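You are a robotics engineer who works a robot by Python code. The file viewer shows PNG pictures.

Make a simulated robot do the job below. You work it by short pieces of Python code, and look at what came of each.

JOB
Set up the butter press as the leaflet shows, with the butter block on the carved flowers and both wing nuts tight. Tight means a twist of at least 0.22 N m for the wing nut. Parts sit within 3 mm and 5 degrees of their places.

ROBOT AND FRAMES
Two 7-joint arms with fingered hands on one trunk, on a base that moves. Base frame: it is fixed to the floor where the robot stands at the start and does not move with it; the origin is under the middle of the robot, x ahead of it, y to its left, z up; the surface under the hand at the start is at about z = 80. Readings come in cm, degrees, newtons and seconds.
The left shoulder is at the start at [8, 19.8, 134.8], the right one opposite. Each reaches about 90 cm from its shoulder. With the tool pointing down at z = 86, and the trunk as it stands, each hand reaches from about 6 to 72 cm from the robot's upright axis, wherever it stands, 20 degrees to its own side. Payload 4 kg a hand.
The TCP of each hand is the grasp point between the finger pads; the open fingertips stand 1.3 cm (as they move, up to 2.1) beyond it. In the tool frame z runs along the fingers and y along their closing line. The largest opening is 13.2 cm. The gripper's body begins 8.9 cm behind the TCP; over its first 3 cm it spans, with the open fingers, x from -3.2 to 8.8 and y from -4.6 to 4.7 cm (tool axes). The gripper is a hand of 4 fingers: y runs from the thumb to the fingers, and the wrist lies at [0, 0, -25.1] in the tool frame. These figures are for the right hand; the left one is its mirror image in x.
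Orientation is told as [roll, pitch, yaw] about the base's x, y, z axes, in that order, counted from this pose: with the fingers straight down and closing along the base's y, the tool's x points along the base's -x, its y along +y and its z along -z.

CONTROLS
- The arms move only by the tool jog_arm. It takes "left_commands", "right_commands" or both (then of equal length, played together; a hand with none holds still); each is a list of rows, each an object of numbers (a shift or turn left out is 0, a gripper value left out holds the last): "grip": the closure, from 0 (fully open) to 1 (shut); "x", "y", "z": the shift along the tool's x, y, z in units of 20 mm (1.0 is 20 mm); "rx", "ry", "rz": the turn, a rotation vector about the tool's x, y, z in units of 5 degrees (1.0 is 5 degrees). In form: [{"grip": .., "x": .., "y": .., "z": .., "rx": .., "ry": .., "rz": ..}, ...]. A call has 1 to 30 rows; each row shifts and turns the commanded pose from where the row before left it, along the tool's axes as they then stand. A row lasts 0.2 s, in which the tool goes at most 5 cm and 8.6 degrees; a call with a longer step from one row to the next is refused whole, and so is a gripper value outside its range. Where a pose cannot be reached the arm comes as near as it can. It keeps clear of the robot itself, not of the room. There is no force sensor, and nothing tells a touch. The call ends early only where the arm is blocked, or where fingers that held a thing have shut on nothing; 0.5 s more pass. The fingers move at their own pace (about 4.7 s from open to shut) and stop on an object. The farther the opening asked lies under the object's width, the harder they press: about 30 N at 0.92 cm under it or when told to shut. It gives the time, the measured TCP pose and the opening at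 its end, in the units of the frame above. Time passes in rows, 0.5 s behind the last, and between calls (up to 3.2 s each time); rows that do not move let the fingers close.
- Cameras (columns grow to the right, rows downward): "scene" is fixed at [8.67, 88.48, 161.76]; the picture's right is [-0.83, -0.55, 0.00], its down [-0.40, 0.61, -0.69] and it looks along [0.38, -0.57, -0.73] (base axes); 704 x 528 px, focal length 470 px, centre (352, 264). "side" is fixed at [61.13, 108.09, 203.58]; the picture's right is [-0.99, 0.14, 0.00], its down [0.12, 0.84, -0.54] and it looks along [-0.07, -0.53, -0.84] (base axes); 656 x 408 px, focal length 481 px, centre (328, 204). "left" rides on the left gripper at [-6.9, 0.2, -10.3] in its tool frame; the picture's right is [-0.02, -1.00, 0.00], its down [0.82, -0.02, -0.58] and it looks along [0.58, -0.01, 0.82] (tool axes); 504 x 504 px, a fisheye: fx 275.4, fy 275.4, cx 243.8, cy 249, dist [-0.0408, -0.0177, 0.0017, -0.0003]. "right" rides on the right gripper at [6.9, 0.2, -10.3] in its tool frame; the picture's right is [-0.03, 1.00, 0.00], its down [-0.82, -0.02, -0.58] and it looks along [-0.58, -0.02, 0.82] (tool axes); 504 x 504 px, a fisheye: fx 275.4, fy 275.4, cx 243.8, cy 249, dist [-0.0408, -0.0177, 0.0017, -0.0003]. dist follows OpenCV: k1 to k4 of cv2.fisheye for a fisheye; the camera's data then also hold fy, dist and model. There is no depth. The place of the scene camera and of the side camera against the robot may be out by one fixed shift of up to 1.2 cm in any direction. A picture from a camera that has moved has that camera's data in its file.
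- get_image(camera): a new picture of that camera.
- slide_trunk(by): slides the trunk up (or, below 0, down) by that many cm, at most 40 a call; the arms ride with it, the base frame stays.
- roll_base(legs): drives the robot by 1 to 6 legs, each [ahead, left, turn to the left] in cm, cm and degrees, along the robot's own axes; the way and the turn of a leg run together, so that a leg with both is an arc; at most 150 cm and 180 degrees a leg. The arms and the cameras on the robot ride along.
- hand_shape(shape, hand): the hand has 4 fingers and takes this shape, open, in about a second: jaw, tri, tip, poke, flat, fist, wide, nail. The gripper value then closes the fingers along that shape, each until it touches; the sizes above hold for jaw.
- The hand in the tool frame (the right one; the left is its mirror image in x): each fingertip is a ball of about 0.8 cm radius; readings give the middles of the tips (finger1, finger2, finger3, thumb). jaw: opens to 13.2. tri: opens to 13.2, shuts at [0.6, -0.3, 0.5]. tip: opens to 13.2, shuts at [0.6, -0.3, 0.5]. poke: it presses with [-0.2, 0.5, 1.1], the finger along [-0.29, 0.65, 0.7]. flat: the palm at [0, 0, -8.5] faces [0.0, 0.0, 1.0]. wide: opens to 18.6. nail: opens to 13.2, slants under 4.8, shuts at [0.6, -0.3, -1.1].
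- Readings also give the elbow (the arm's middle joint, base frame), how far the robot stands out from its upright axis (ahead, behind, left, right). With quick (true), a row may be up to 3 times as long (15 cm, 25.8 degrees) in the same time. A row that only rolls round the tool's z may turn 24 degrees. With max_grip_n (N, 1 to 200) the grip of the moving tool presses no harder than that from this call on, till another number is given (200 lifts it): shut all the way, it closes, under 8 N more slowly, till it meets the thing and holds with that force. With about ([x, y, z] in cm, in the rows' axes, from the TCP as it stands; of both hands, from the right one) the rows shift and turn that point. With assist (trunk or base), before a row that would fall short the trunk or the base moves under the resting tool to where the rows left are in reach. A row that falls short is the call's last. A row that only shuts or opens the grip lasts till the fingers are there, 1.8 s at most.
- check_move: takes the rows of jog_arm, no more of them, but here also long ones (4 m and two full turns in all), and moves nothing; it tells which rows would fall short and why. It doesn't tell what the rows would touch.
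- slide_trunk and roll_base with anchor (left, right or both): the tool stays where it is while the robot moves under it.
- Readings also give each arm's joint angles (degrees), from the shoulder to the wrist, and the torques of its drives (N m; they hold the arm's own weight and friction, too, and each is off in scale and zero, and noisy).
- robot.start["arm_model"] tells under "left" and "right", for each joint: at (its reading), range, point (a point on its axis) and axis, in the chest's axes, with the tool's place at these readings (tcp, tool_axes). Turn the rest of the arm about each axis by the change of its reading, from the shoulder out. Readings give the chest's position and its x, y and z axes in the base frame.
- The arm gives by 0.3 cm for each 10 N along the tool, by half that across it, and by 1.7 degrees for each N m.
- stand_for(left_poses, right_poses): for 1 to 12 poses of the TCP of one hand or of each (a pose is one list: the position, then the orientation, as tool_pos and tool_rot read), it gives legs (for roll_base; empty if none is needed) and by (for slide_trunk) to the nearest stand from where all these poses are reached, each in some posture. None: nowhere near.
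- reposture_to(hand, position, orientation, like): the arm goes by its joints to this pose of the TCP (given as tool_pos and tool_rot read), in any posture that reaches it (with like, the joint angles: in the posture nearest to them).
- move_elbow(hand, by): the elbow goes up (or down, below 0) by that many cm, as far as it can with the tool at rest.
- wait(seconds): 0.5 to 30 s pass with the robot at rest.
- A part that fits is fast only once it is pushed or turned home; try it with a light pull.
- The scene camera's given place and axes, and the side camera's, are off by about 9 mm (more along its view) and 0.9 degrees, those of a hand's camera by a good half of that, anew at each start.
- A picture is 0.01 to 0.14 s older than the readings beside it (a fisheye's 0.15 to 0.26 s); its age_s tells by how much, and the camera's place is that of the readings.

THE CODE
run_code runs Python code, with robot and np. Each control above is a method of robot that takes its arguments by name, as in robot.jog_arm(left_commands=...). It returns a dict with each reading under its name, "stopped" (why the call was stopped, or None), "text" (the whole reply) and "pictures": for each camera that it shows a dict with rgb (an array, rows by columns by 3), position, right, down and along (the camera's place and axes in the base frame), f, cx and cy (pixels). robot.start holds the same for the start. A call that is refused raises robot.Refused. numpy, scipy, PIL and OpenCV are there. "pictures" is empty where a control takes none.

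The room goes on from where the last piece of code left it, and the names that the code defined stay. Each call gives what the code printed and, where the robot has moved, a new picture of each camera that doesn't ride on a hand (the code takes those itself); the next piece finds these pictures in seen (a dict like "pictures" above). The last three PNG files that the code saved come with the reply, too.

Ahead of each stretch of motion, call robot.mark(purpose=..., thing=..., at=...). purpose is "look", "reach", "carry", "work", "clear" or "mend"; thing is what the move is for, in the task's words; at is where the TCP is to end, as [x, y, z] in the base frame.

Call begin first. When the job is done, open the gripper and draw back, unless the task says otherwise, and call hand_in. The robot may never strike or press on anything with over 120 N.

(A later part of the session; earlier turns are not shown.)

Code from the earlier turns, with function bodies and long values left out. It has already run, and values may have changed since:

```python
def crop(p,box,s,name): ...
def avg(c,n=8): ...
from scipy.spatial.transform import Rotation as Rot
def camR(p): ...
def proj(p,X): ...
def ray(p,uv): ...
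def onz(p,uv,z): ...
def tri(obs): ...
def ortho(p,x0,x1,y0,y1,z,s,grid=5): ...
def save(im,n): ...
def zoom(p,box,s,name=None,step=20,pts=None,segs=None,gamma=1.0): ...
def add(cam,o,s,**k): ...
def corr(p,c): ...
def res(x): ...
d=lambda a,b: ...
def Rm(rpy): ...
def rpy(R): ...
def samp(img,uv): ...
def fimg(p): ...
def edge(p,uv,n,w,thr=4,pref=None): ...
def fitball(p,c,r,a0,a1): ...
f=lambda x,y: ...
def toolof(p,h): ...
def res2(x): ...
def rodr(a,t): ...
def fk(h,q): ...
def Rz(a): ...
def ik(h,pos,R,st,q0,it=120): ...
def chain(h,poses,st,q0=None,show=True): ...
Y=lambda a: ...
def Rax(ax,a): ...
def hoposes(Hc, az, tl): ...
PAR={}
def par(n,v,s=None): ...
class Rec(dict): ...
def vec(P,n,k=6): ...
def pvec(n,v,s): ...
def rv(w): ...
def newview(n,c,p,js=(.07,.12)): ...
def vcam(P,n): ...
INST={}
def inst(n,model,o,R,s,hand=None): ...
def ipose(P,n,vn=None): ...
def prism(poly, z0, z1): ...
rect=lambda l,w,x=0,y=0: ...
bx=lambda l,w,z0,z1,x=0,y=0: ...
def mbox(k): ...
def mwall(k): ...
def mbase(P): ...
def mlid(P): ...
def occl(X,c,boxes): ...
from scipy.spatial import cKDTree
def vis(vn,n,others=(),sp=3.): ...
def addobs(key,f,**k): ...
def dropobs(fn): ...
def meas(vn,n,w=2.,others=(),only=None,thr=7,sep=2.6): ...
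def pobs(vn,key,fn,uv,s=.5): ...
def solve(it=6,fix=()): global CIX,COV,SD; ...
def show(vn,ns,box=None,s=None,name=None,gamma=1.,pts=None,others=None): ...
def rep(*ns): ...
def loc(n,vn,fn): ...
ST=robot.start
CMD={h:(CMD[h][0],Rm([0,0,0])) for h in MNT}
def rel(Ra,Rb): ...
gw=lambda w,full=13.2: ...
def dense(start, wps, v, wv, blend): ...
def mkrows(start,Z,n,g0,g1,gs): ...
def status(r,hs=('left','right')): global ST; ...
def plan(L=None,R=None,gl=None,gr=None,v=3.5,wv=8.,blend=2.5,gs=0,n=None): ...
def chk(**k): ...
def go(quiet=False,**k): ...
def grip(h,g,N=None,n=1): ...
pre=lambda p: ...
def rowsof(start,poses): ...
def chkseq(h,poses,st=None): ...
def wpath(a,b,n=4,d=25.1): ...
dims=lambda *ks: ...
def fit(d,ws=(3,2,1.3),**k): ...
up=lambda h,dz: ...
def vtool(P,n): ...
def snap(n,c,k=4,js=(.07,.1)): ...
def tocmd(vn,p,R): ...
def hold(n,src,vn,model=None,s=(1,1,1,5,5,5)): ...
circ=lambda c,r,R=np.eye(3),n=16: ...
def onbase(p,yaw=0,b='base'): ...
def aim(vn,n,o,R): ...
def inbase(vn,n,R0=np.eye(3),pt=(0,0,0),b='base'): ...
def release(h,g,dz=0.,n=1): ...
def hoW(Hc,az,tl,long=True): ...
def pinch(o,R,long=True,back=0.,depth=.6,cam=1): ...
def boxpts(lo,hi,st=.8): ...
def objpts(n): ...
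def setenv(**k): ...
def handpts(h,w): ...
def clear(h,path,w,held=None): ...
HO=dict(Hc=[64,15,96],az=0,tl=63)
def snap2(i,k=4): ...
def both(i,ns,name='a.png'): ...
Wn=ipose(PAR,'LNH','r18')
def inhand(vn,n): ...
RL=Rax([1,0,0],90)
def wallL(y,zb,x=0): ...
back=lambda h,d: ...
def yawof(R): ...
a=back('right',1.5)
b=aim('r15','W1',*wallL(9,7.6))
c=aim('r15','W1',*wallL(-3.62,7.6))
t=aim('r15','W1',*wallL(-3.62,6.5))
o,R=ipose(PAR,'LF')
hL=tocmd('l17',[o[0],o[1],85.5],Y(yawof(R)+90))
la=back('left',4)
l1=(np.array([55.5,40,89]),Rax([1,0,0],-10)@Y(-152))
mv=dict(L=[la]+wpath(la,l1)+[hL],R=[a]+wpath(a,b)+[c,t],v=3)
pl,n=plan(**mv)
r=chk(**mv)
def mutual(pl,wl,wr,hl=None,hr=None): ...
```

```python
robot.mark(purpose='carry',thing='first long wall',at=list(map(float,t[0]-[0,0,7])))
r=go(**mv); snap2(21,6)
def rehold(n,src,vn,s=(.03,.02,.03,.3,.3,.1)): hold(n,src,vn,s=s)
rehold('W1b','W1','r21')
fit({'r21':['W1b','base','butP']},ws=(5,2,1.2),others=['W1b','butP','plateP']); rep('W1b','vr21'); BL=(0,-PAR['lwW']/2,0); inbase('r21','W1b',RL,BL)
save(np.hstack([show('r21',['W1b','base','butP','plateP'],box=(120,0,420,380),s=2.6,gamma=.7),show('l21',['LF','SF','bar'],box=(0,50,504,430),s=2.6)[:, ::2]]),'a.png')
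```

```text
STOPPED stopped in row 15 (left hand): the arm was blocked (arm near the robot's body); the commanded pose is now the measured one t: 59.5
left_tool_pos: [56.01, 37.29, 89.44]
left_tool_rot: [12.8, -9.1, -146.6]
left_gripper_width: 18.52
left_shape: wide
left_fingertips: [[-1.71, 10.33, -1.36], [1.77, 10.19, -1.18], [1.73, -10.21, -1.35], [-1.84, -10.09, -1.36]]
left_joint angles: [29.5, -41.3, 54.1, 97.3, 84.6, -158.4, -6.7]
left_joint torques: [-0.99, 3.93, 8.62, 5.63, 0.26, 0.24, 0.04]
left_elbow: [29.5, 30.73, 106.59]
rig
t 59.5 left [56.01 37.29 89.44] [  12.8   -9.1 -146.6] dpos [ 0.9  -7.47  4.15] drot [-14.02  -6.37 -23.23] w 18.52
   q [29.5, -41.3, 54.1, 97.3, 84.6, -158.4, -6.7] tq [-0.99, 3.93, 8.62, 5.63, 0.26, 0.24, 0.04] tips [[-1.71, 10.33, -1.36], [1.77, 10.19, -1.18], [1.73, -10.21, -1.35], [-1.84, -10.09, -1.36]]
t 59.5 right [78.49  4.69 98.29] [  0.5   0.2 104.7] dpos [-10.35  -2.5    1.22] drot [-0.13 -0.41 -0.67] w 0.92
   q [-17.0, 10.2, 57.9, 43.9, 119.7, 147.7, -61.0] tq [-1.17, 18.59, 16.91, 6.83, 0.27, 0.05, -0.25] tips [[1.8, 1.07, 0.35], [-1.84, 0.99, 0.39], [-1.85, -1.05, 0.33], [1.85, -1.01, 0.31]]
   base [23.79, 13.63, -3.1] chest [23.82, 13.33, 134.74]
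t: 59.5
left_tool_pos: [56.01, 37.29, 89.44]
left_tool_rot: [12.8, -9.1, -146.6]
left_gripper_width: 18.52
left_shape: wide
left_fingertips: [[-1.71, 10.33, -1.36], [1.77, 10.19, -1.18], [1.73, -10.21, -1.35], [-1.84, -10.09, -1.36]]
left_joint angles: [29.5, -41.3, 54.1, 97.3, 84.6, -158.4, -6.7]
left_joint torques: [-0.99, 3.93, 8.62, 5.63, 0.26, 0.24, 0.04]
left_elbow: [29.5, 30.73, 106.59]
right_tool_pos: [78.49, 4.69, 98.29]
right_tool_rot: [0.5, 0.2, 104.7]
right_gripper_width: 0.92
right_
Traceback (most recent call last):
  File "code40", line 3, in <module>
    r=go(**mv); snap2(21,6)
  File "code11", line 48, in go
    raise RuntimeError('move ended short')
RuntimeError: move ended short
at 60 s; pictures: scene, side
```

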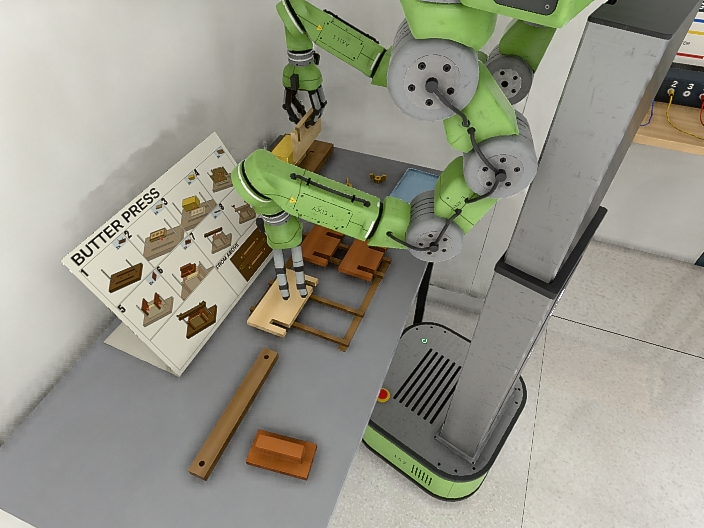

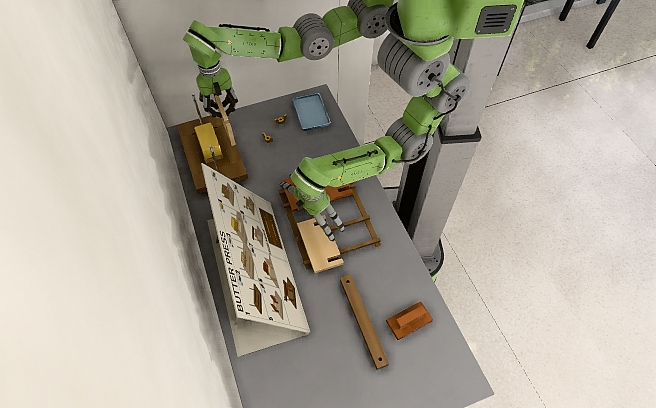

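```python
hL=(hL[0]-[0,0,1.5],hL[1])
mv=dict(L=[([57.5,41,85.5],Y(-160)),hL],R=[c,t],v=2,wv=5)
pl,n=plan(**mv); clear('left',pl['left'][1],18.6); clear('right',pl['right'][1],1,'W1'); r=chk(**mv); assert 'every row' in r['text']
r=go(**mv); snap2(21,6)
def rehold(n,src,vn,s=(.03,.02,.03,.3,.3,.1)): hold(n,src,vn,s=s)
rehold('W1b','W1','r21')
fit({'r21':['W1b','base','butP']},ws=(5,2,1.2),others=['W1b','butP','plateP']); rep('W1b','vr21'); BL=(0,-PAR['lwW']/2,0); inbase('r21','W1b',RL,BL)
show('r21',['W1b','base','butP','plateP'],box=(120,0,420,380),s=3,gamma=.7,name='a.png'); show('l21',['LF','SF','bar'],box=(0,50,504,430),s=1.8,name='b.png')
```

```text
left 10 rows, clearance {'leaflet': (5.6, 6), 'rods': (22.5, 1), 'press': (17.0, 4), 'rack': (0.4, 8)}
right 10 rows, clearance {'leaflet': (16.1, 5), 'rods': (2.7, 6), 'press': (0.9, 10), 'rack': (17.4, 1)}
10 rows: every row is in reach
left fingertips at the last pose, as now bent (base frame): [[55.5, 34.3, 85.1], [59.0, 35.1, 85.0], [55.1, 55.1, 84.9], [51.6, 54.3, 85.0]]
right fingertips at the last pose, as now bent (base frame): [[88.4, 5.2, 96.7], [87.6, 8.7, 96.6], [89.6, 9.2, 96.6], [90.4, 5.7, 96.6]]
t 61.9 left [55.34 44.78 83.63] [   0.6   -0.1 -169. ] dpos [ 0.23  0.02 -0.16] drot [-0.23 -0.09  0.06] w 18.52
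   q [32.4, -31.5, 33.1, 105.2, 51.7, -136.0, -56.8] tq [-0.85, 3.97, 7.55, 6.07, -0.1, -0.03, 0.05] tips [[-1.71, 10.33, -1.36], [1.77, 10.19, -1.18], [1.73, -10.21, -1.35], [-1.84, -10.09, -1.36]]
t 61.9 right [89.06  7.17 97.12] [  0.4   0.6 104.3] dpos [ 0.22 -0.02  0.05] drot [-0.03 -0.01 -0.27] w 0.92
   q [-17.1, 47.7, 21.6, 30.7, 135.7, 124.6, -44.2] tq [-1.5, 24.2, 17.36, 7.76, 0.15, 0.03, -0.27] tips [[1.8, 1.07, 0.35], [-1.84, 0.99, 0.39], [-1.85, -1.05, 0.33], [1.85, -1.01, 0.31]]
   base [23.79, 13.63, -3.1] chest [23.97, 13.31, 134.46]
[(('r21', 'W1b'), 175, 0.23), (('r21', 'base'), 139, 0.08), (('r21', 'butP'), 78, 0.24)]
W1b [-0.08 -0.01  3.53] eul [ -90.45    0.62 -179.65] d [ 0.13 -0.03  0.1 ] sd [0.02 0.02 0.02 0.14 0.14 0.06]
vr21 [ 0.04  0.08  0.01 -0.02  0.03  0.02] sd [0.03 0.03 0.04 0.08 0.08 0.08]
{}
W1b in base [ 0.13 -4.21  6.52] rot [-0.02 -0.13  0.5 ]
at 62 s; pictures: scene, side, a.png, b.png
```

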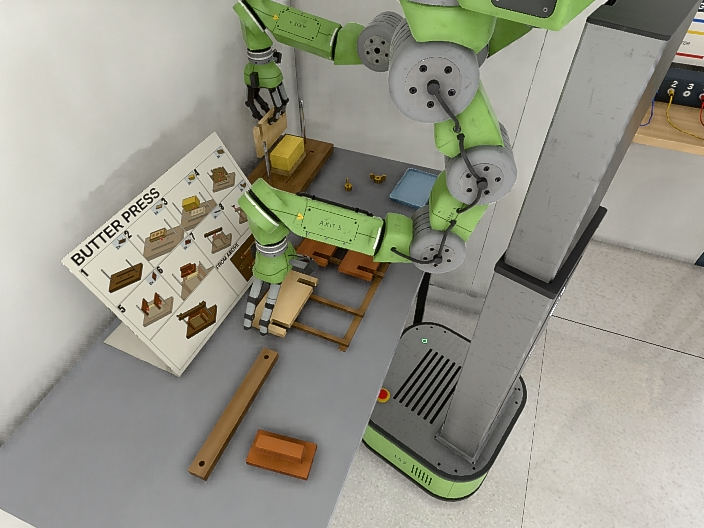

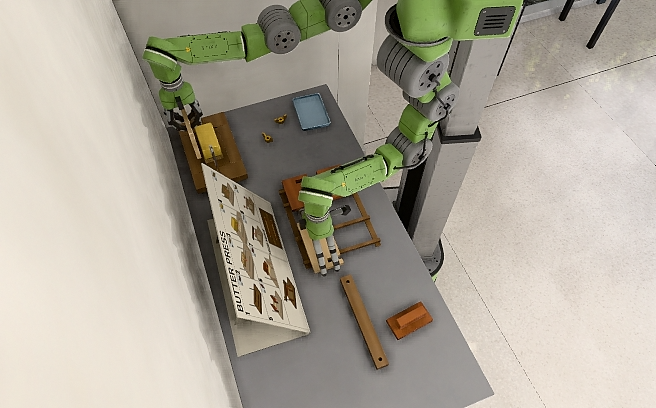

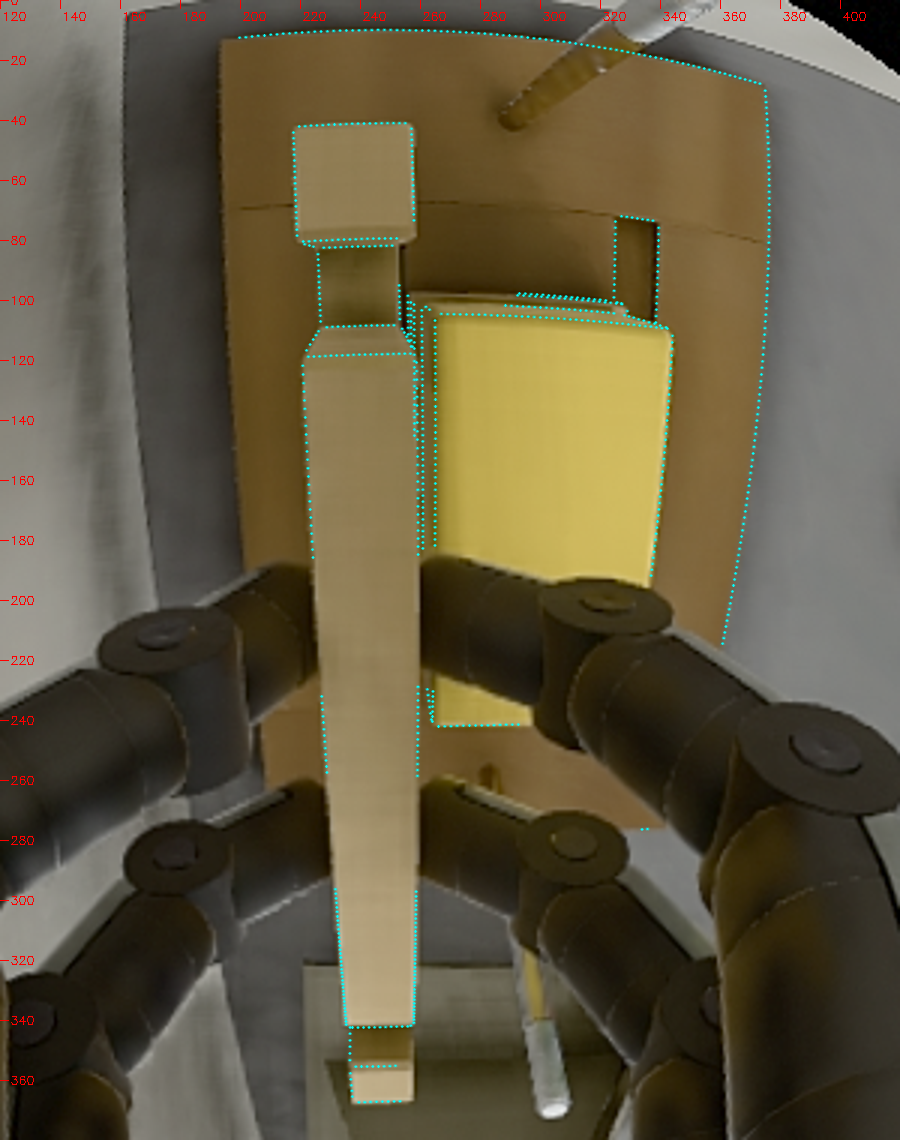

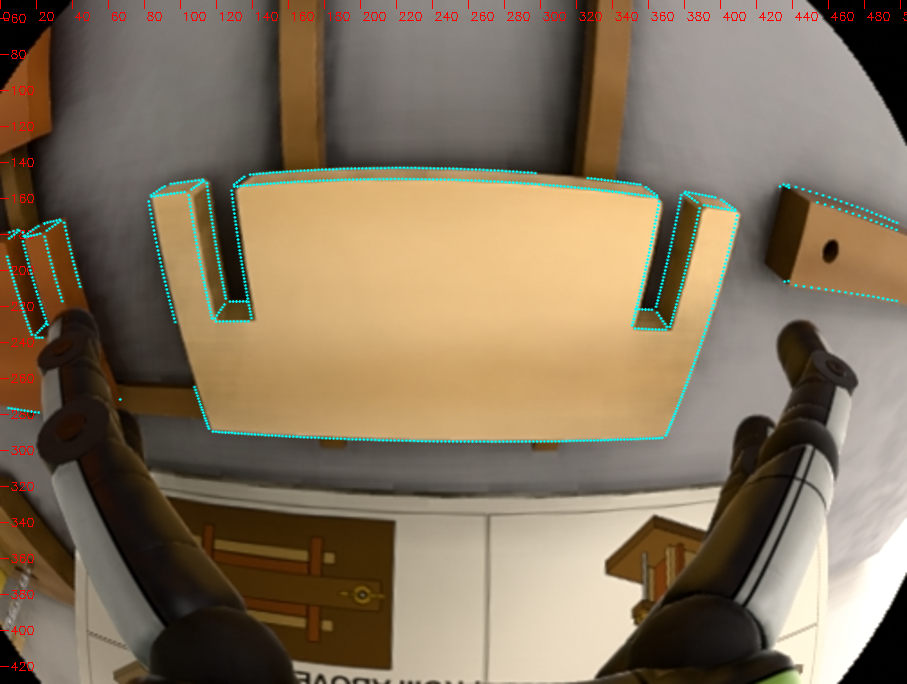

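```python
fit({'l21':['LF','bar']},ws=(4,2,1.2)); rep('vl21')
o,R=ipose(PAR,'LF'); gL=tocmd('l21',[o[0],o[1],81.6],Y(yawof(R)+90))
t=aim('r21','W1b',*wallL(-3.64,2.1))
r=go(L=[gL],R=[t],gl=gw(17.1,18.6),v=1.2,blend=2); snap2(22,6)
fit({'r22':['W1b','base','butP']},ws=(5,2,1.2),others=['W1b','butP','plateP']); rep('W1b','vr22'); inbase('r22','W1b',RL,BL)
fit({'l22':['LF']},ws=(4,2,1.2)); inhand('l22','LF')
show('r22',['W1b','base','butP','plateP'],box=(120,0,420,440),s=2.6,gamma=.7,name='a.png'); show('l22',['LF','SF','bar'],box=(0,50,504,430),s=1.5,name='b.png')
```

```text
[(('l21', 'LF'), 475, 0.15), (('l21', 'bar'), 35, 0.13)]
vl21 [ 0.01 -0.05  0.02  0.   -0.07  0.08] sd [0.05 0.04 0.05 0.08 0.09 0.07]
{}
t 63.6 left [54.94 44.74 81.53] [  -0.1    0.  -169.5] dpos [ 0.27 -0.03 -0.11] drot [-0.04  0.03  0.39] w 17.11
   q [32.2, -30.9, 29.0, 105.3, 46.7, -129.7, -61.6] tq [-0.04, 2.64, 6.95, 6.6, 0.0, 0.04, 0.03] tips [[-1.8, 9.37, -0.7], [1.78, 9.34, -0.7], [1.83, -9.29, -0.65], [-1.86, -9.31, -0.83]]
t 63.6 right [88.43  7.08 92.64] [  0.5   0.7 103.9] dpos [ 0.1   0.14 -0.  ] drot [-0.1  -0.04 -0.37] w 0.92
   q [-17.1, 46.3, 17.0, 32.2, 139.6, 117.9, -39.8] tq [-1.62, 23.59, 17.09, 7.31, 0.07, 0.11, -0.17] tips [[1.8, 1.07, 0.35], [-1.84, 0.99, 0.39], [-1.85, -1.05, 0.33], [1.85, -1.01, 0.31]]
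   base [23.79, 13.64, -3.1] chest [23.98, 13.33, 134.46]
[(('r22', 'W1b'), 166, 0.23), (('r22', 'base'), 132, 0.1), (('r22', 'butP'), 77, 0.12)]
W1b [-0.08 -0.02  3.53] eul [ -90.52    0.52 -179.63] d [0.2  0.07 0.12] sd [0.02 0.01 0.02 0.11 0.12 0.06]
vr22 [ 0.02 -0.01 -0.04 -0.01  0.    0.05] sd [0.03 0.03 0.03 0.07 0.08 0.08]
{}
W1b in base [ 0.07 -3.51  2.01] rot [-0.08  0.1   0.03]
[(('l22', 'LF'), 497, 0.16)]
LF in tool [ 0.11  0.08 -0.42] axes [[-0.007, -1.0, 0.005], [-1.0, 0.007, -0.001], [0.001, -0.005, -1.0]]
at 64 s; pictures: scene, side, a.png, b.png
```

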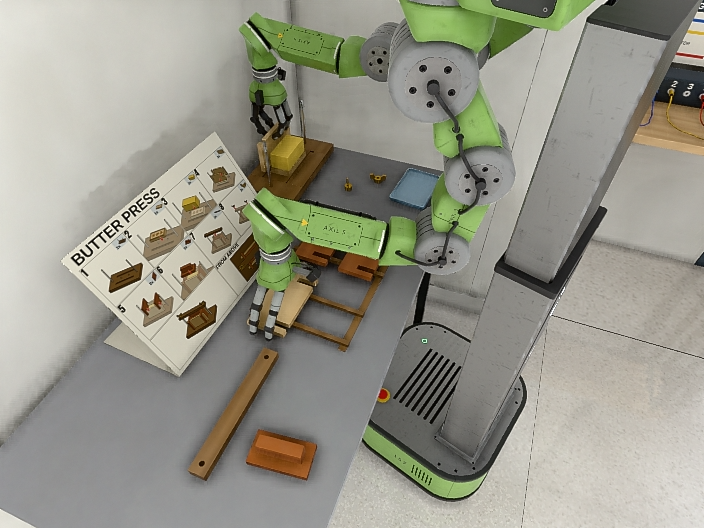

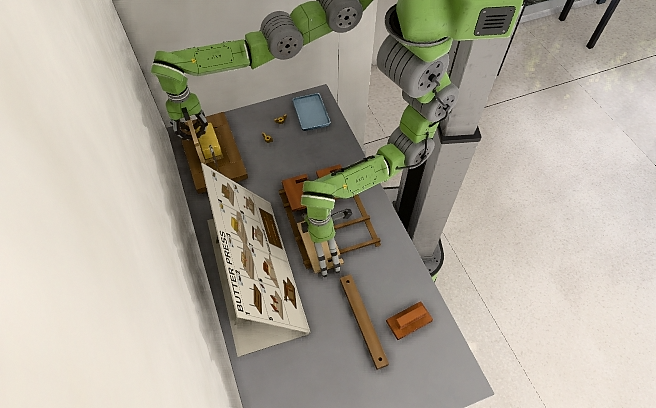

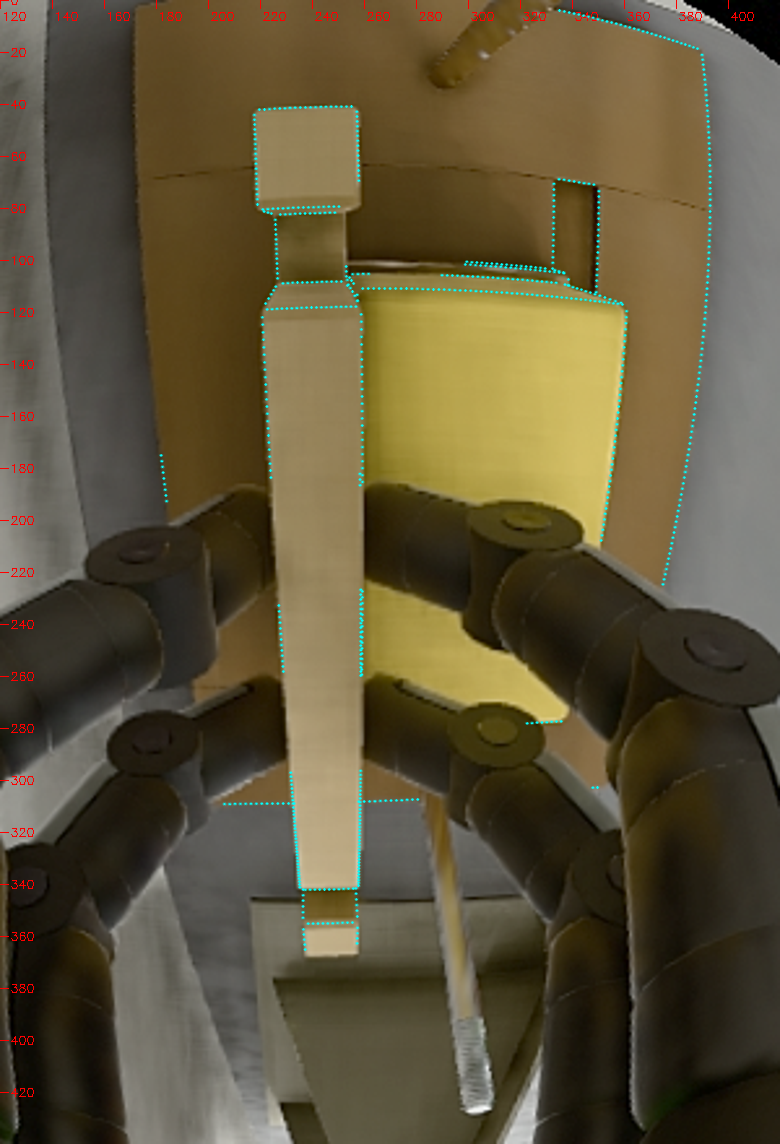

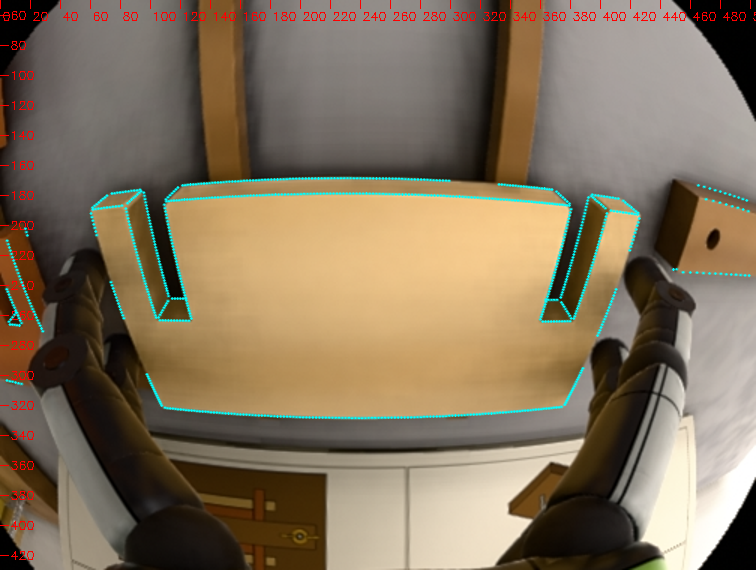

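```python
t0=aim('r22','W1b',*wallL(-3.62,1.8)); t=aim('r22','W1b',*wallL(-3.62,.25))
r=go(L=[CMD['left']],R=[t0,t],gl=1,v=.6,blend=1.2); snap('r23','right',6)
fit({'r23':['W1b','base','butP']},ws=(4,2,1.2),others=['W1b','butP','plateP']); rep('W1b','vr23'); inbase('r23','W1b',RL,BL); dims('grL','grW','grY','wT','lwL')
```

```text
t 64.9 left [54.97 44.72 81.56] [  -0.1    0.1 -169.5] dpos [ 0.3  -0.05 -0.08] drot [-0.04  0.13  0.39] w 16.34
   q [32.2, -30.8, 29.1, 105.2, 46.8, -129.7, -61.5] tq [0.1, 2.5, 6.15, 5.11, -0.05, -0.08, 0.01] tips [[-1.79, 8.74, -0.43], [1.74, 8.81, -0.43], [1.71, -8.65, -0.39], [-1.82, -8.55, -0.34]]
t 64.9 right [88.66  6.88 90.83] [  0.4   0.7 103.9] dpos [ 0.2  -0.   -0.06] drot [ 0.07  0.06 -0.4 ] w 0.92
   q [-16.9, 48.8, 12.6, 30.7, 142.2, 113.0, -37.3] tq [-2.04, 24.21, 17.6, 7.56, 0.18, 0.11, -0.16] tips [[1.8, 1.07, 0.35], [-1.84, 0.99, 0.39], [-1.85, -1.05, 0.33], [1.85, -1.01, 0.31]]
   base [23.79, 13.63, -3.1] chest [23.96, 13.29, 134.47]
[(('r23', 'W1b'), 161, 0.25), (('r23', 'base'), 145, 0.1), (('r23', 'butP'), 130, 0.34)]
W1b [-0.07 -0.02  3.53] eul [ -90.57    0.52 -179.6 ] d [0.25 0.08 0.15] sd [0.02 0.01 0.02 0.1  0.1  0.06]
vr23 [-0.06  0.    0.09 -0.04 -0.03  0.02] sd [0.03 0.03 0.03 0.07 0.08 0.07]
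{}
W1b in base [-0.14 -3.72  0.34] rot [-0.23  0.12  0.  ]
{'grL': 16.4, 'grW': 1.33, 'grY': 3.64, 'wT': 1.19, 'lwL': 16.18}
at 65 s; pictures: scene, side
```

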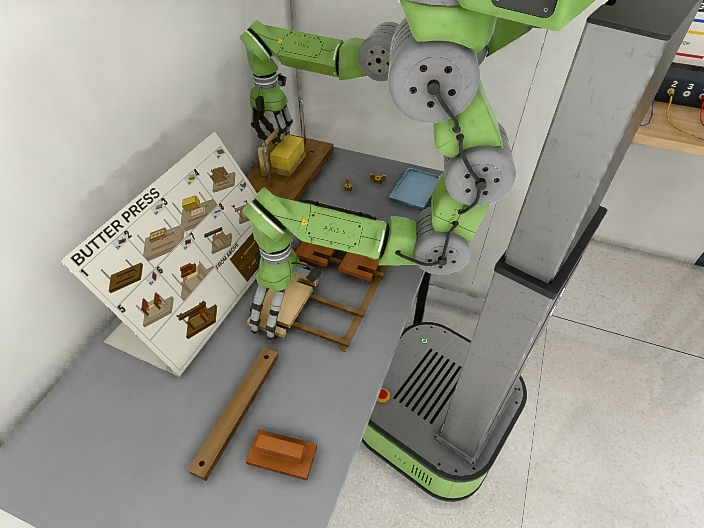

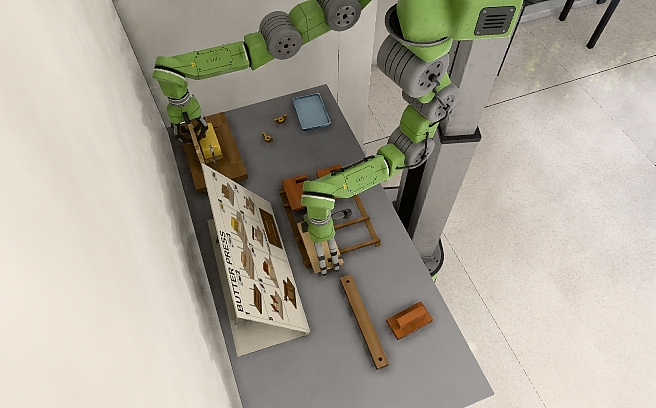

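```python
def nudge(h,d,b='base'): return CMD[h][0]+ipose(PAR,b)[1]@np.array(d,float),CMD[h][1]
t=nudge('right',[.1,.06,-1.05]); robot.mark(purpose='work',thing='first long wall, into its groove',at=list(map(float,t[0])))
r=go(R=[nudge('right',[.1,.06,-.1]),t],v=.25,blend=1); snap('r24','right',6)
rehold('W1c','W1b','r24',s=(.05,.05,.1,.5,.5,.2))
fit({'r24':['W1c','base']},ws=(5,2,1.2),others=['W1c','butP','plateP']); rep('W1c','vr24'); inbase('r24','W1c',RL,BL)
show('r24',['W1c','base','butP','plateP'],box=(120,0,420,440),s=2.2,gamma=.7,name='a.png')
```

```text
t 66.5 right [88.63  7.07 89.99] [  0.4   0.6 103.9] dpos [0.25 0.1  0.15] drot [ 0.07 -0.04 -0.4 ] w 0.96
   q [-17.0, 49.5, 11.0, 30.3, 143.3, 111.0, -36.2] tq [-1.38, 22.18, 13.85, 4.97, 0.19, -0.03, -0.14] tips [[1.78, 0.98, 0.42], [-1.84, 0.99, 0.39], [-1.85, -1.05, 0.33], [1.85, -1.01, 0.31]]
   base [23.79, 13.64, -3.1] chest [23.78, 13.35, 134.56]
[(('r24', 'W1c'), 170, 0.19), (('r24', 'base'), 138, 0.13)]
W1c [-0.08 -0.03  3.49] eul [ -90.59    0.67 -179.55] d [ 0.02 -0.15  0.04] sd [0.02 0.02 0.03 0.27 0.14 0.06]
vr24 [ 0.03 -0.1  -0.03 -0.04 -0.01  0.03] sd [0.03 0.03 0.03 0.08 0.09 0.08]
{}
W1c in base [ 0.   -3.7  -0.49] rot [-0.23 -0.13 -0.01]
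at 67 s; pictures: scene, side, a.png
```

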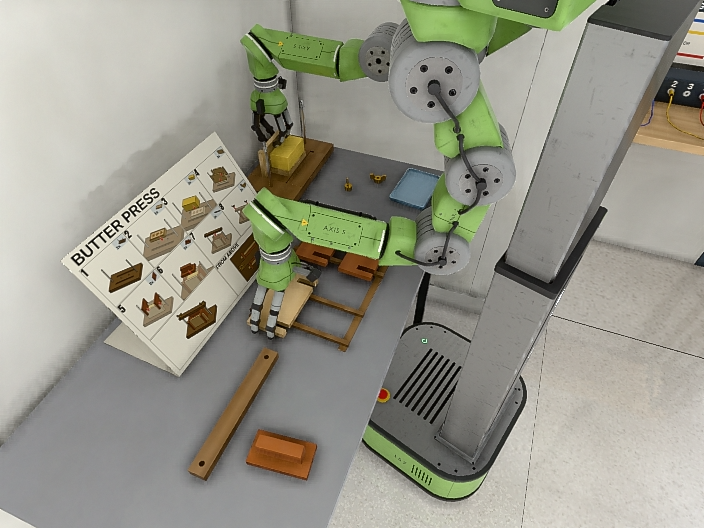

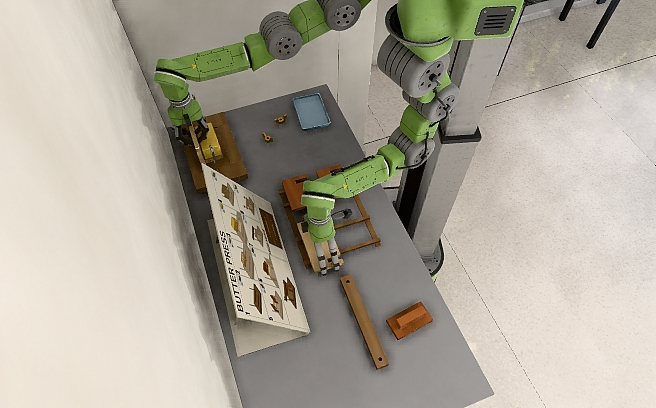

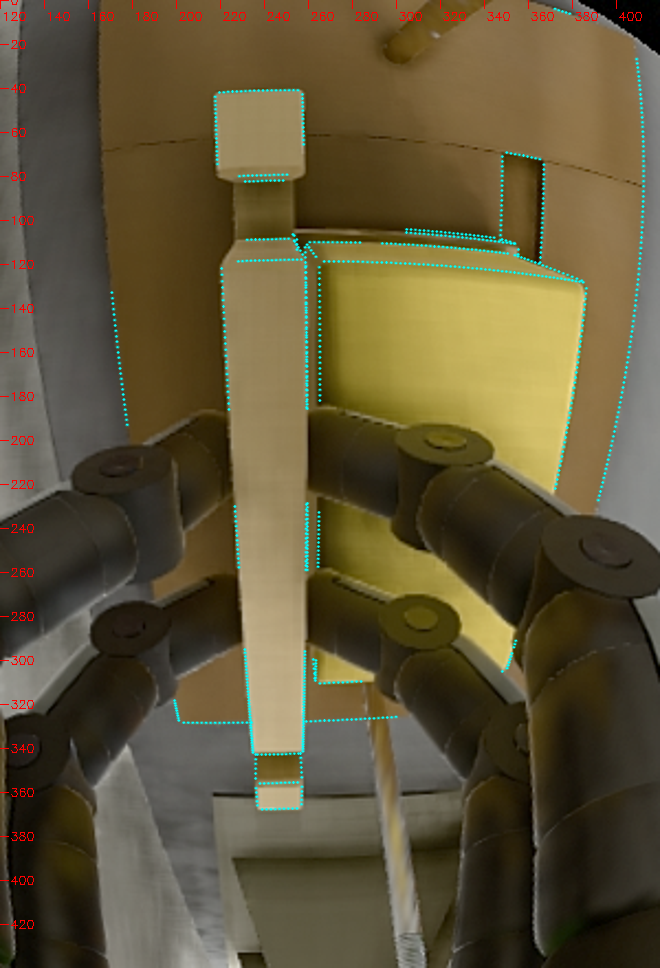

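```python
robot.mark(purpose='clear',thing='first long wall',at=list(map(float,up('right',4)[0])))
r=release('right',gw(1.9),.25)
snap2(25); inst('WF',mwall('lw'),*ipose(PAR,'W1c','r24'),[.2,.2,.2,1,1,1]); fit({'r25':['WF','base']},ws=(5,2,1.2),others=['WF','butP','plateP']); inbase('r25','WF',RL,BL)
hold('LFH','LF','l25',s=(.4,.4,.15,.5,.5,3)); fit({'l25':['LFH']},ws=(5,2,1.2)); rep('LFH'); print(ST['left_gripper_width'])
setenv(press=['base','butP','WF'],rack=['SF','SN'])
W=hoW(**HO); tL=aim('l25','LFH',*W); a=up('right',4); b=(onbase([0,5,13])[0],CMD['right'][1])
l1=(np.array([57.5,39,87]),Rax([1,0,0],-12)@Y(-152))
mv=dict(L=[up('left',2.5),l1]+wpath(l1,tL,5),R=[a,b]+wpath(b,tocmd('r23',*pinch(*W,back=5.5))),gr=gw(3.4),gs=.2,wv=7)
pl,n=plan(**mv); clear('left',pl['left'][1],16.2,'LFH'); clear('right',pl['right'][1],2); r=chk(**mv); mutual(pl,16.2,3.6,hl='LFH')
chain('left',[('',*p) for p in pl['left'][1][::2]],(23.8,13.6,-3.2,-.5),ST['left_joint angles'])
```

```text
t 67.8 right [88.62  7.03 90.02] [  0.4   0.7 103.9] dpos [ 0.24  0.06 -0.07] drot [ 0.07  0.06 -0.4 ] w 1.96
   q [-17.0, 49.2, 11.4, 30.5, 143.1, 111.4, -36.4] tq [-1.61, 22.64, 15.99, 6.45, 0.12, 0.13, -0.21] tips [[1.78, 1.5, 0.37], [-1.85, 1.42, 0.41], [-1.83, -1.52, 0.42], [1.88, -1.45, 0.38]]
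   base [23.79, 13.63, -3.1] chest [23.86, 13.38, 134.5]
[(('r25', 'WF'), 187, 0.23), (('r25', 'base'), 147, 0.1)]
WF in base [-0.   -3.68 -0.49] rot [-0.24 -0.23  0.05]
[(('l25', 'LFH'), 499, 0.18)]
LFH [ 0.08  0.02 -0.39] eul [180.    -0.17 -90.43] d [ 0.03  0.14 -0.08] sd [0.03 0.02 0.03 0.14 0.14 0.09]
{}
16.35
left 18 rows, clearance {'leaflet': (3.8, 9), 'rods': (9.0, 18), 'press': (8.7, 15), 'rack': (1.6, 10)}
right 18 rows, clearance {'leaflet': (18.1, 10), 'rods': (6.0, 1), 'press': (0.1, 1), 'rack': (20.6, 12)}
18 rows: every row is in reach
left fingertips at the last pose, as now bent (base frame): [[72.6, 14.2, 97.6], [72.7, 15.8, 94.4], [55.2, 15.9, 94.3], [55.2, 14.2, 97.5]]
right fingertips at the last pose, as now bent (base frame): [[65.7, 9.7, 103.0], [62.1, 9.8, 103.1], [62.2, 12.4, 104.4], [65.8, 12.4, 104.4]]
mutual [39.0, 38.3, 36.4, 33.4, 30.4, 27.2, 24.0, 21.0, 17.7, 14.6, 11.3, 8.6, 6.7, 6.2, 5.5, 5.1, 4.9, 4.9]
l          [  32  -32   30  106   48 -132  -60] err 0.0 j3 [ 25.  29. 120.] j4 [ 28.  30. 103.] wr [ 55.  45. 107.]
l          [  30  -34   38  104   59 -142  -44] err 0.0 j3 [ 25.  29. 121.] j4 [ 29.  31. 104.] wr [ 56.  45. 110.]
l          [  28  -37   49   96   72 -148  -23] err 0.0 j3 [ 24.  29. 121.] j4 [ 30.  32. 105.] wr [ 57.  44. 111.]
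l          [  25  -40   56   89   79 -146   -8] err 0.0 j3 [ 23.  29. 122.] j4 [ 30.  32. 106.] wr [ 59.  43. 111.]
l          [  22  -42   60   84   85 -142    4] err 0.0 j3 [ 22.  29. 122.] j4 [ 31.  32. 107.] wr [ 60.  42. 110.]
l          [  19  -42   63   79   91 -138   16] err 0.0 j3 [ 22.  30. 122.] j4 [ 31.  32. 108.] wr [ 61.  41. 109.]
l          [  16  -42   65   74   96 -133   26] err 0.0 j3 [ 22.  30. 122.] j4 [ 32.  33. 108.] wr [ 62.  39. 109.]
l          [  13  -41   67   70  102 -128   35] err 0.0 j3 [ 22.  31. 122.] j4 [ 33.  33. 108.] wr [ 63.  38. 108.]
l          [  11  -40   68   67  105 -123   42] err 0.0 j3 [ 22.  31. 122.] j4 [ 33.  33. 109.] wr [ 64.  37. 107.]
at 68 s; pictures: scene, side
```

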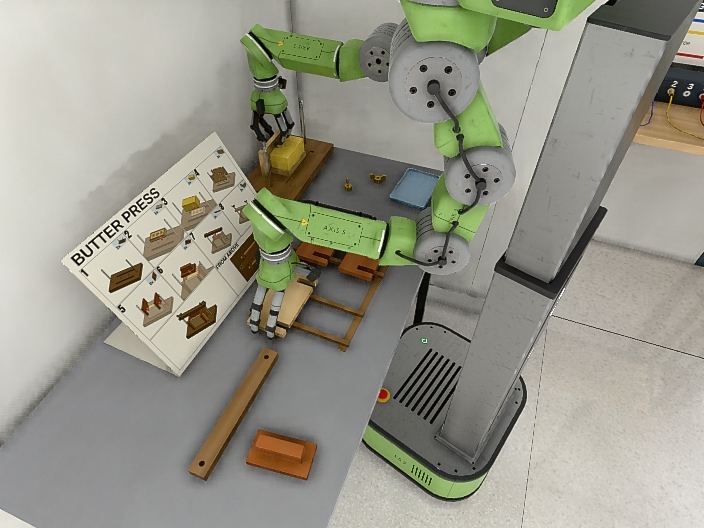

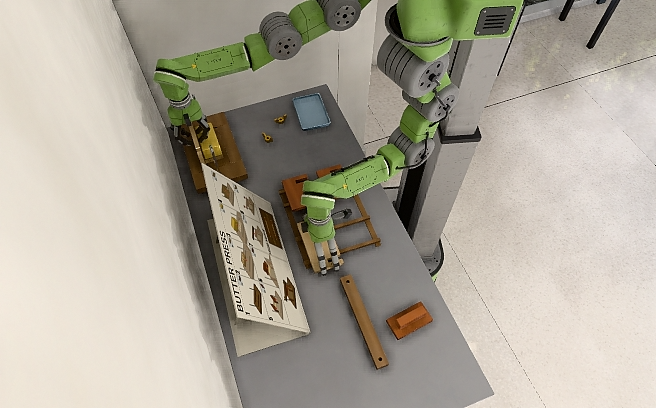

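```python
def dense(start,wps,v,wv,blend):
    P=[np.array(start[0],float)];Q=[Rot.from_matrix(start[1]).as_quat()]; p0,R0=start; ds=.05
    for wp in wps:
        p,R=np.array(wp[0],float),wp[1]; w=rel(R0,R); n=max(1,int(max(np.linalg.norm(p-p0)/v,np.linalg.norm(w)/wv,wp[2] if len(wp)>2 else 0)/ds))
        for t in np.arange(1,n+1)/n:
            P.append(p0+t*(p-p0)); q=Rot.from_matrix(R0@rv(w*t)).as_quat(); Q.append(q if q@Q[-1]>0 else -q)
        p0,R0=p,R
    Z=np.c_[P,Q]; k=max(1,int(blend/ds)); Z=np.r_[[Z[0]]*(k-1),Z,[Z[-1]]*(k-1)] if k>1 else Z
    Z=np.stack([np.convolve(Z[:,i],np.ones(k)/k,'valid') for i in range(7)],1); return Z,(len(Z)-1)*ds
l1=(np.array([58.7,39,87.3]),Rax([1,0,0],-14)@Y(-155))
mv=dict(L=[(*up('left',2.2),1.5),l1]+wpath(l1,tL,5),R=[(*a,3),b]+wpath(b,tocmd('r23',*pinch(*W,back=5.5))),gr=gw(3.4),gs=.2,wv=7)
pl,n=plan(**mv); clear('left',pl['left'][1],16.2,'LFH'); clear('right',pl['right'][1],2); r=chk(**mv); ds=mutual(pl,16.2,3.6,hl='LFH')
assert 'every row' in r['text'] and min(ds)>3
robot.mark(purpose='reach',thing='second long wall, passed from the left hand to the right',at=list(map(float,pinch(*W)[0])))
r=go(**mv); snap2(26)
rehold('LFH2','LFH','l26',s=(.1,.1,.1,.5,.5,.5)); fit({'r26':['LFH2'],'l26':['LFH2']},ws=(4,2,1.2)); rep('LFH2','vr26','vl26'); inhand('r26','LFH2'); both(26,['LFH2'])
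```

```text
left 20 rows, clearance {'leaflet': (3.5, 10), 'rods': (9.0, 20), 'press': (8.8, 16), 'rack': (1.8, 12)}
right 20 rows, clearance {'leaflet': (18.1, 12), 'rods': (5.6, 1), 'press': (0.1, 1), 'rack': (20.6, 14)}
20 rows: every row is in reach
left fingertips at the last pose, as now bent (base frame): [[72.6, 14.2, 97.6], [72.6, 15.8, 94.4], [55.1, 15.9, 94.3], [55.2, 14.2, 97.5]]
right fingertips at the last pose, as now bent (base frame): [[65.7, 9.7, 103.0], [62.1, 9.8, 103.1], [62.1, 12.4, 104.4], [65.7, 12.4, 104.4]]
mutual [39.0, 39.0, 38.3, 36.6, 33.8, 30.6, 27.6, 24.5, 21.7, 19.0, 15.8, 12.9, 9.9, 7.5, 6.0, 5.6, 5.2, 5.0, 4.9, 4.9]
t 72.2 left [64.02 14.6  95.7 ] [  0.7 -63.3 -90.6] dpos [ 0.27 -0.09 -0.13] drot [-0.23 -0.2   0.05] w 16.34
   q [11.6, -39.2, 68.0, 65.2, 106.1, -122.9, 42.0] tq [-0.78, 5.5, 9.9, 6.67, 1.06, 0.82, 0.04] tips [[-1.79, 8.74, -0.43], [1.74, 8.81, -0.43], [1.71, -8.65, -0.39], [-1.82, -8.55, -0.34]]
t 72.2 right [ 63.93  10.73 103.98] [-27.   -0.1 179.7] dpos [ 0.15 -0.14 -0.14] drot [ 0.04 -0.07 -0.15] w 3.5
   q [-13.9, -33.0, 84.5, 71.6, 145.6, 152.3, -128.5] tq [-2.16, 8.37, 15.65, 5.54, 0.74, 0.39, -0.28] tips [[1.82, 2.54, 0.51], [-1.74, 2.49, 0.51], [-1.76, -2.48, 0.52], [1.78, -2.5, 0.51]]
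   base [23.79, 13.63, -3.1] chest [23.74, 13.27, 134.67]
[(('r26', 'LFH2'), 134, 0.22), (('l26', 'LFH2'), 440, 0.26)]
LFH2 [ 0.1   0.02 -0.37] eul [-179.95   -0.05  -90.44] d [ 0.12 -0.05 -0.01] sd [0.03 0.02 0.03 0.11 0.13 0.08]
vr26 [ 0.06 -0.06 -0.   -0.04 -0.04  0.06] sd [0.05 0.05 0.05 0.09 0.09 0.09]
vl26 [-0.06  0.06  0.    0.02  0.02 -0.06] sd [0.05 0.05 0.05 0.09 0.09 0.09]
{}
LFH2 in tool [-0.05 -0.08  9.23] axes [[-1.0, 0.006, -0.002], [0.002, -0.004, -1.0], [-0.006, -1.0, 0.004]]
at 72 s; pictures: scene, side, a.png
```

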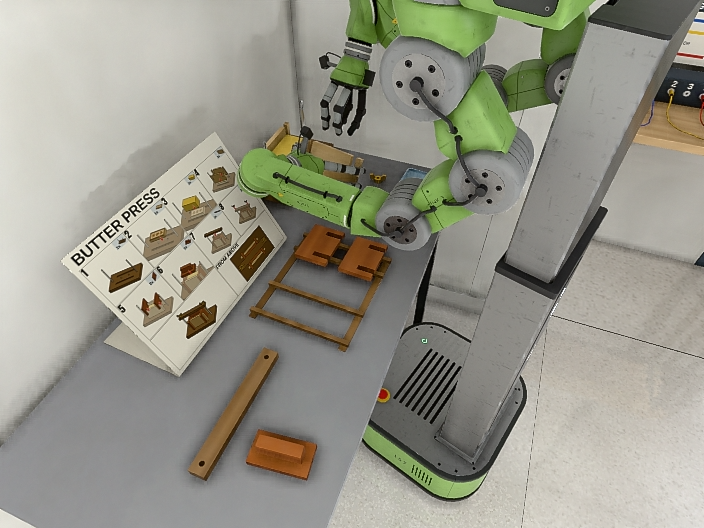

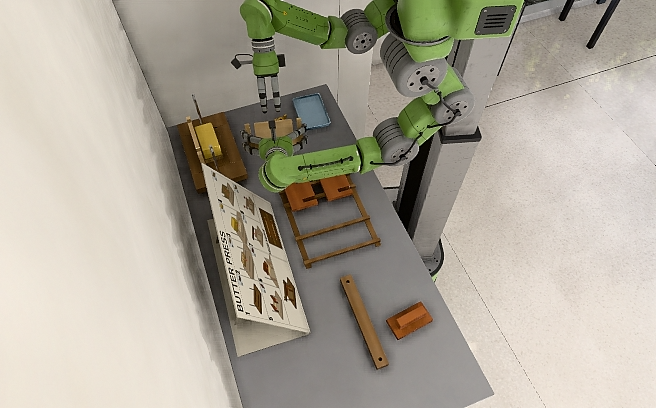

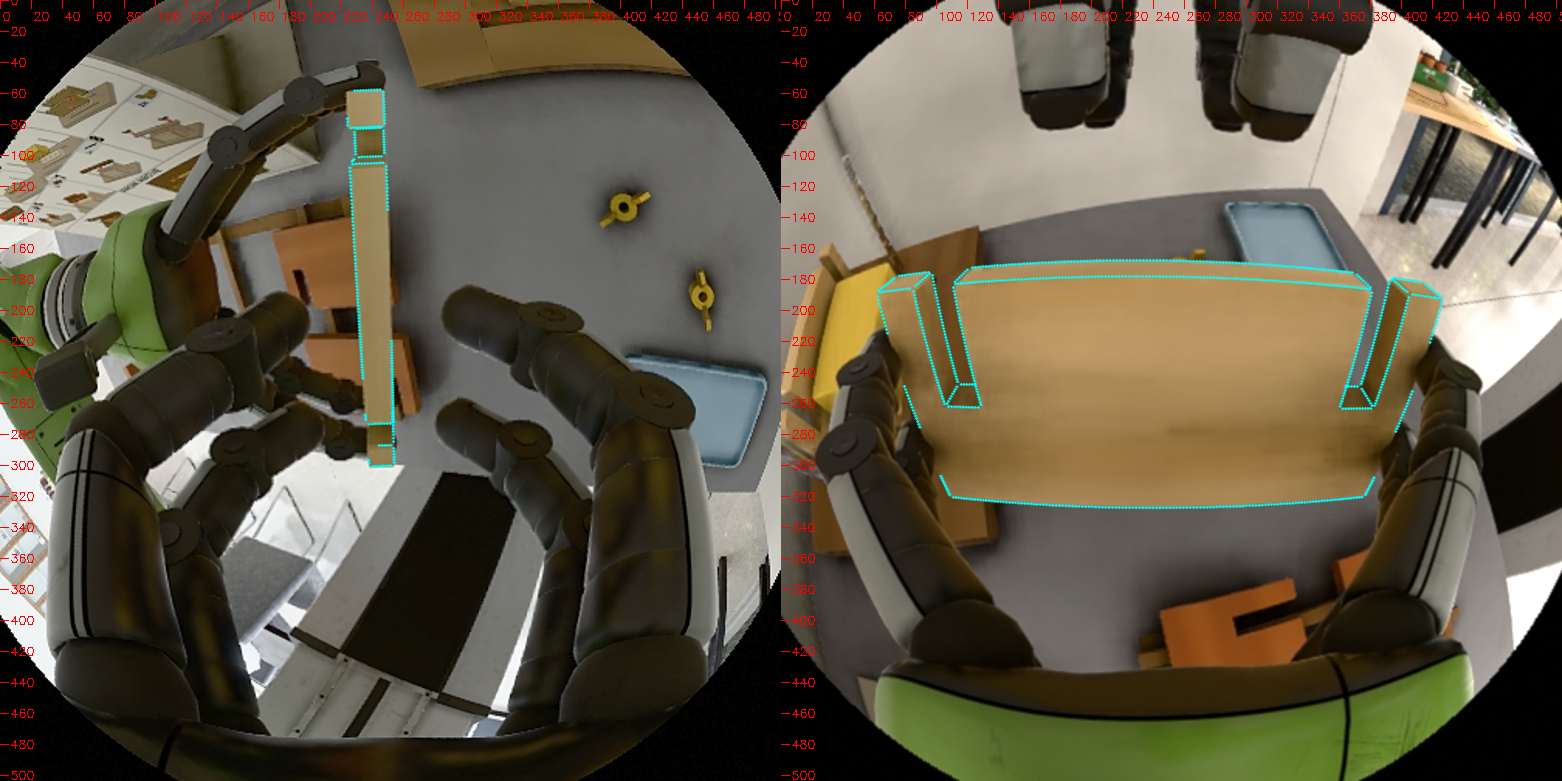

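```python
def takeover(i,src,dst,vn,long,gl,depth=.35):
    Wn=ipose(PAR,src,vn); t=tocmd(vn,*pinch(*Wn,long=long,depth=depth))
    r=go(R=[t],gr=gw(2.6),v=1.8); snap2(i); fit({f'r{i}':[src],f'l{i}':[src]},ws=(5,2,1.2)); inhand(f'r{i}',src)
    o,R=ipose(PAR,src,f'r{i}'); tt,Q=vtool(PAR,f'r{i}'); d=(o-tt)@Q
    assert abs(d[1])<.25 and abs(d[0])<.4 and np.abs(vec(PAR,f'vr{i}')[:3]).max()<.25
    r=grip('right',1,30); assert .5<r['right_gripper_width']<1.5
    r=grip('left',gl)
    snap2(i+1,6); hold(dst,(o,R),f'r{i+1}',model=INST[src]['m'],s=(.5,.5,.5,5,5,5))
    fit({f'r{i+1}':[dst],f'l{i+1}':[dst]},ws=(8,4,2,1.2)); rep(dst); both(i+1,[dst])
takeover(27,'LFH2','W2','r26',True,0)
a=back('right',1.5); b=aim('r22','W2',*wallL(8,7.3)); t=aim('r22','W2',*wallL(3.9,6.3))
o,R=ipose(PAR,'SF'); hL=tocmd('l22',[o[0],o[1],87],Y(yawof(R)+90)); la=back('left',4)
mv=dict(L=[(*la,2)]+wpath(la,hL,5),R=[(*a,2)]+wpath(a,b)+[t],v=3,wv=7,gl=gw(13,18.6),gs=.25)
pl,n=plan(**mv); clear('left',pl['left'][1],17); clear('right',pl['right'][1],1,'W2'); r=chk(**mv); ds=mutual(pl,18.6,1,hr='W2')
chain('left',[('',*p) for p in pl['left'][1][::2]],(23.8,13.6,-3.2,-.5),ST['left_joint angles'])
```

```text
t 73.7 right [63.75 13.26 99.41] [ -26.6   -0.2 -179.8] dpos [ 0.01 -0.12  0.  ] drot [-0.1  -0.25 -0.18] w 2.64
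   q [-18.2, -29.0, 72.5, 75.5, 152.3, 141.5, -118.8] tq [-1.37, 9.3, 14.92, 7.06, 0.85, 0.3, -0.16] tips [[1.81, 2.18, 0.47], [-1.8, 2.11, 0.44], [-1.8, -2.16, 0.45], [1.79, -2.1, 0.56]]
   base [23.79, 13.63, -3.1] chest [23.72, 13.28, 134.67]
[(('r27', 'LFH2'), 213, 0.21), (('l27', 'LFH2'), 384, 0.25)]
LFH2 in tool [0.17 0.08 4.14] axes [[-1.0, 0.003, 0.004], [-0.004, 0.001, -1.0], [-0.003, -1.0, -0.001]]
t 75.3 right [63.73 13.29 99.38] [ -26.6   -0.2 -179.8] dpos [-0.01 -0.09 -0.03] drot [-0.1  -0.25 -0.18] w 0.86
   q [-18.3, -29.0, 72.4, 75.6, 152.3, 141.4, -118.6] tq [-1.48, 8.72, 14.97, 5.94, 0.7, 0.45, -0.31] tips [[1.82, 1.08, 0.55], [-1.83, 1.1, 0.56], [-1.82, -1.01, 0.44], [1.81, -1.01, 0.36]]
   base [23.79, 13.63, -3.1] chest [23.72, 13.27, 134.67]
t 76.8 left [64.   14.6  95.71] [  0.9 -63.3 -91. ] dpos [ 0.25 -0.09 -0.12] drot [-0.07 -0.21  0.23] w 18.48
   q [11.6, -39.2, 68.0, 65.2, 106.1, -122.9, 41.9] tq [-0.26, 5.25, 9.56, 5.97, 0.9, 0.66, 0.04] tips [[-1.73, 10.23, -1.28], [1.86, 10.13, -1.23], [1.77, -10.18, -1.35], [-1.77, -10.07, -1.44]]
   base [23.79, 13.63, -3.1] chest [23.72, 13.27, 134.67]
[(('r28', 'W2'), 171, 0.26), (('l28', 'W2'), 457, 0.21)]
W2 [0.11 0.04 3.85] eul [-90.33  -0.28 179.79] d [ 0.27  0.14 -0.08] sd [0.02 0.02 0.03 0.13 0.12 0.06]
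{}
left 19 rows, clearance {'leaflet': (7.9, 4), 'rods': (8.5, 2), 'press': (8.5, 12), 'rack': (0.8, 13)}
right 19 rows, clearance {'leaflet': (11.8, 1), 'rods': (4.5, 19), 'press': (0.9, 19), 'rack': (10.1, 1)}
19 rows: every row is in reach
left fingertips at the last pose, as now bent (base frame): [[58.9, 16.2, 88.3], [62.4, 17.0, 88.2], [58.5, 36.9, 88.2], [55.0, 36.1, 88.3]]
right fingertips at the last pose, as now bent (base frame): [[80.7, 3.3, 96.8], [79.8, 6.8, 96.8], [81.9, 7.3, 96.8], [82.7, 3.8, 96.8]]
mutual [1.6, 1.9, 2.3, 2.9, 3.4, 3.7, 3.6, 3.1, 2.2, 1.0, 0.1, 1.3, 2.6, 5.1, 8.0, 11.1, 14.3, 16.3, 17.1]
l          [  12  -40   69   66  106 -124   43] err 0.0 j3 [ 22.  31. 122.] j4 [ 33.  33. 109.] wr [ 64.  37. 107.]
l          [  16  -41   71   65  110 -131   45] err 0.0 j3 [ 22.  31. 122.] j4 [ 34.  33. 109.] wr [ 64.  40. 109.]
l          [  15  -41   70   69  105 -132   39] err 0.0 j3 [ 22.  31. 122.] j4 [ 33.  33. 109.] wr [ 63.  39. 109.]
l          [  11  -41   66   75   95 -130   28] err 0.0 j3 [ 22.  31. 122.] j4 [ 32.  33. 108.] wr [ 63.  37. 110.]
l          [   8  -41   62   81   85 -129   19] err 0.0 j3 [ 22.  32. 122.] j4 [ 31.  33. 107.] wr [ 62.  35. 110.]
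l          [   4  -41   59   86   77 -129   11] err 0.0 j3 [ 22.  33. 122.] j4 [ 31.  33. 107.] wr [ 61.  33. 111.]
l          [   0  -41   56   90   69 -130    3] err 0.0 j3 [ 22.  34. 122.] j4 [ 30.  33. 107.] wr [ 61.  31. 111.]
l          [  -4  -40   54   93   62 -133   -4] err 0.0 j3 [ 22.  34. 122.] j4 [ 30.  33. 106.] wr [ 60.  29. 112.]
l          [  -9  -40   53   95   56 -137   -9] err 0.0 j3 [ 22.  35. 122.] j4 [ 30.  34. 106.] wr [ 59.  27. 112.]
l          [ -11  -40   52   96   53 -138  -12] err 0.0 j3 [ 23.  36. 122.] j4 [ 29.  34. 106.] wr [ 59.  27. 112.]
at 77 s; pictures: scene, side, a.png
```

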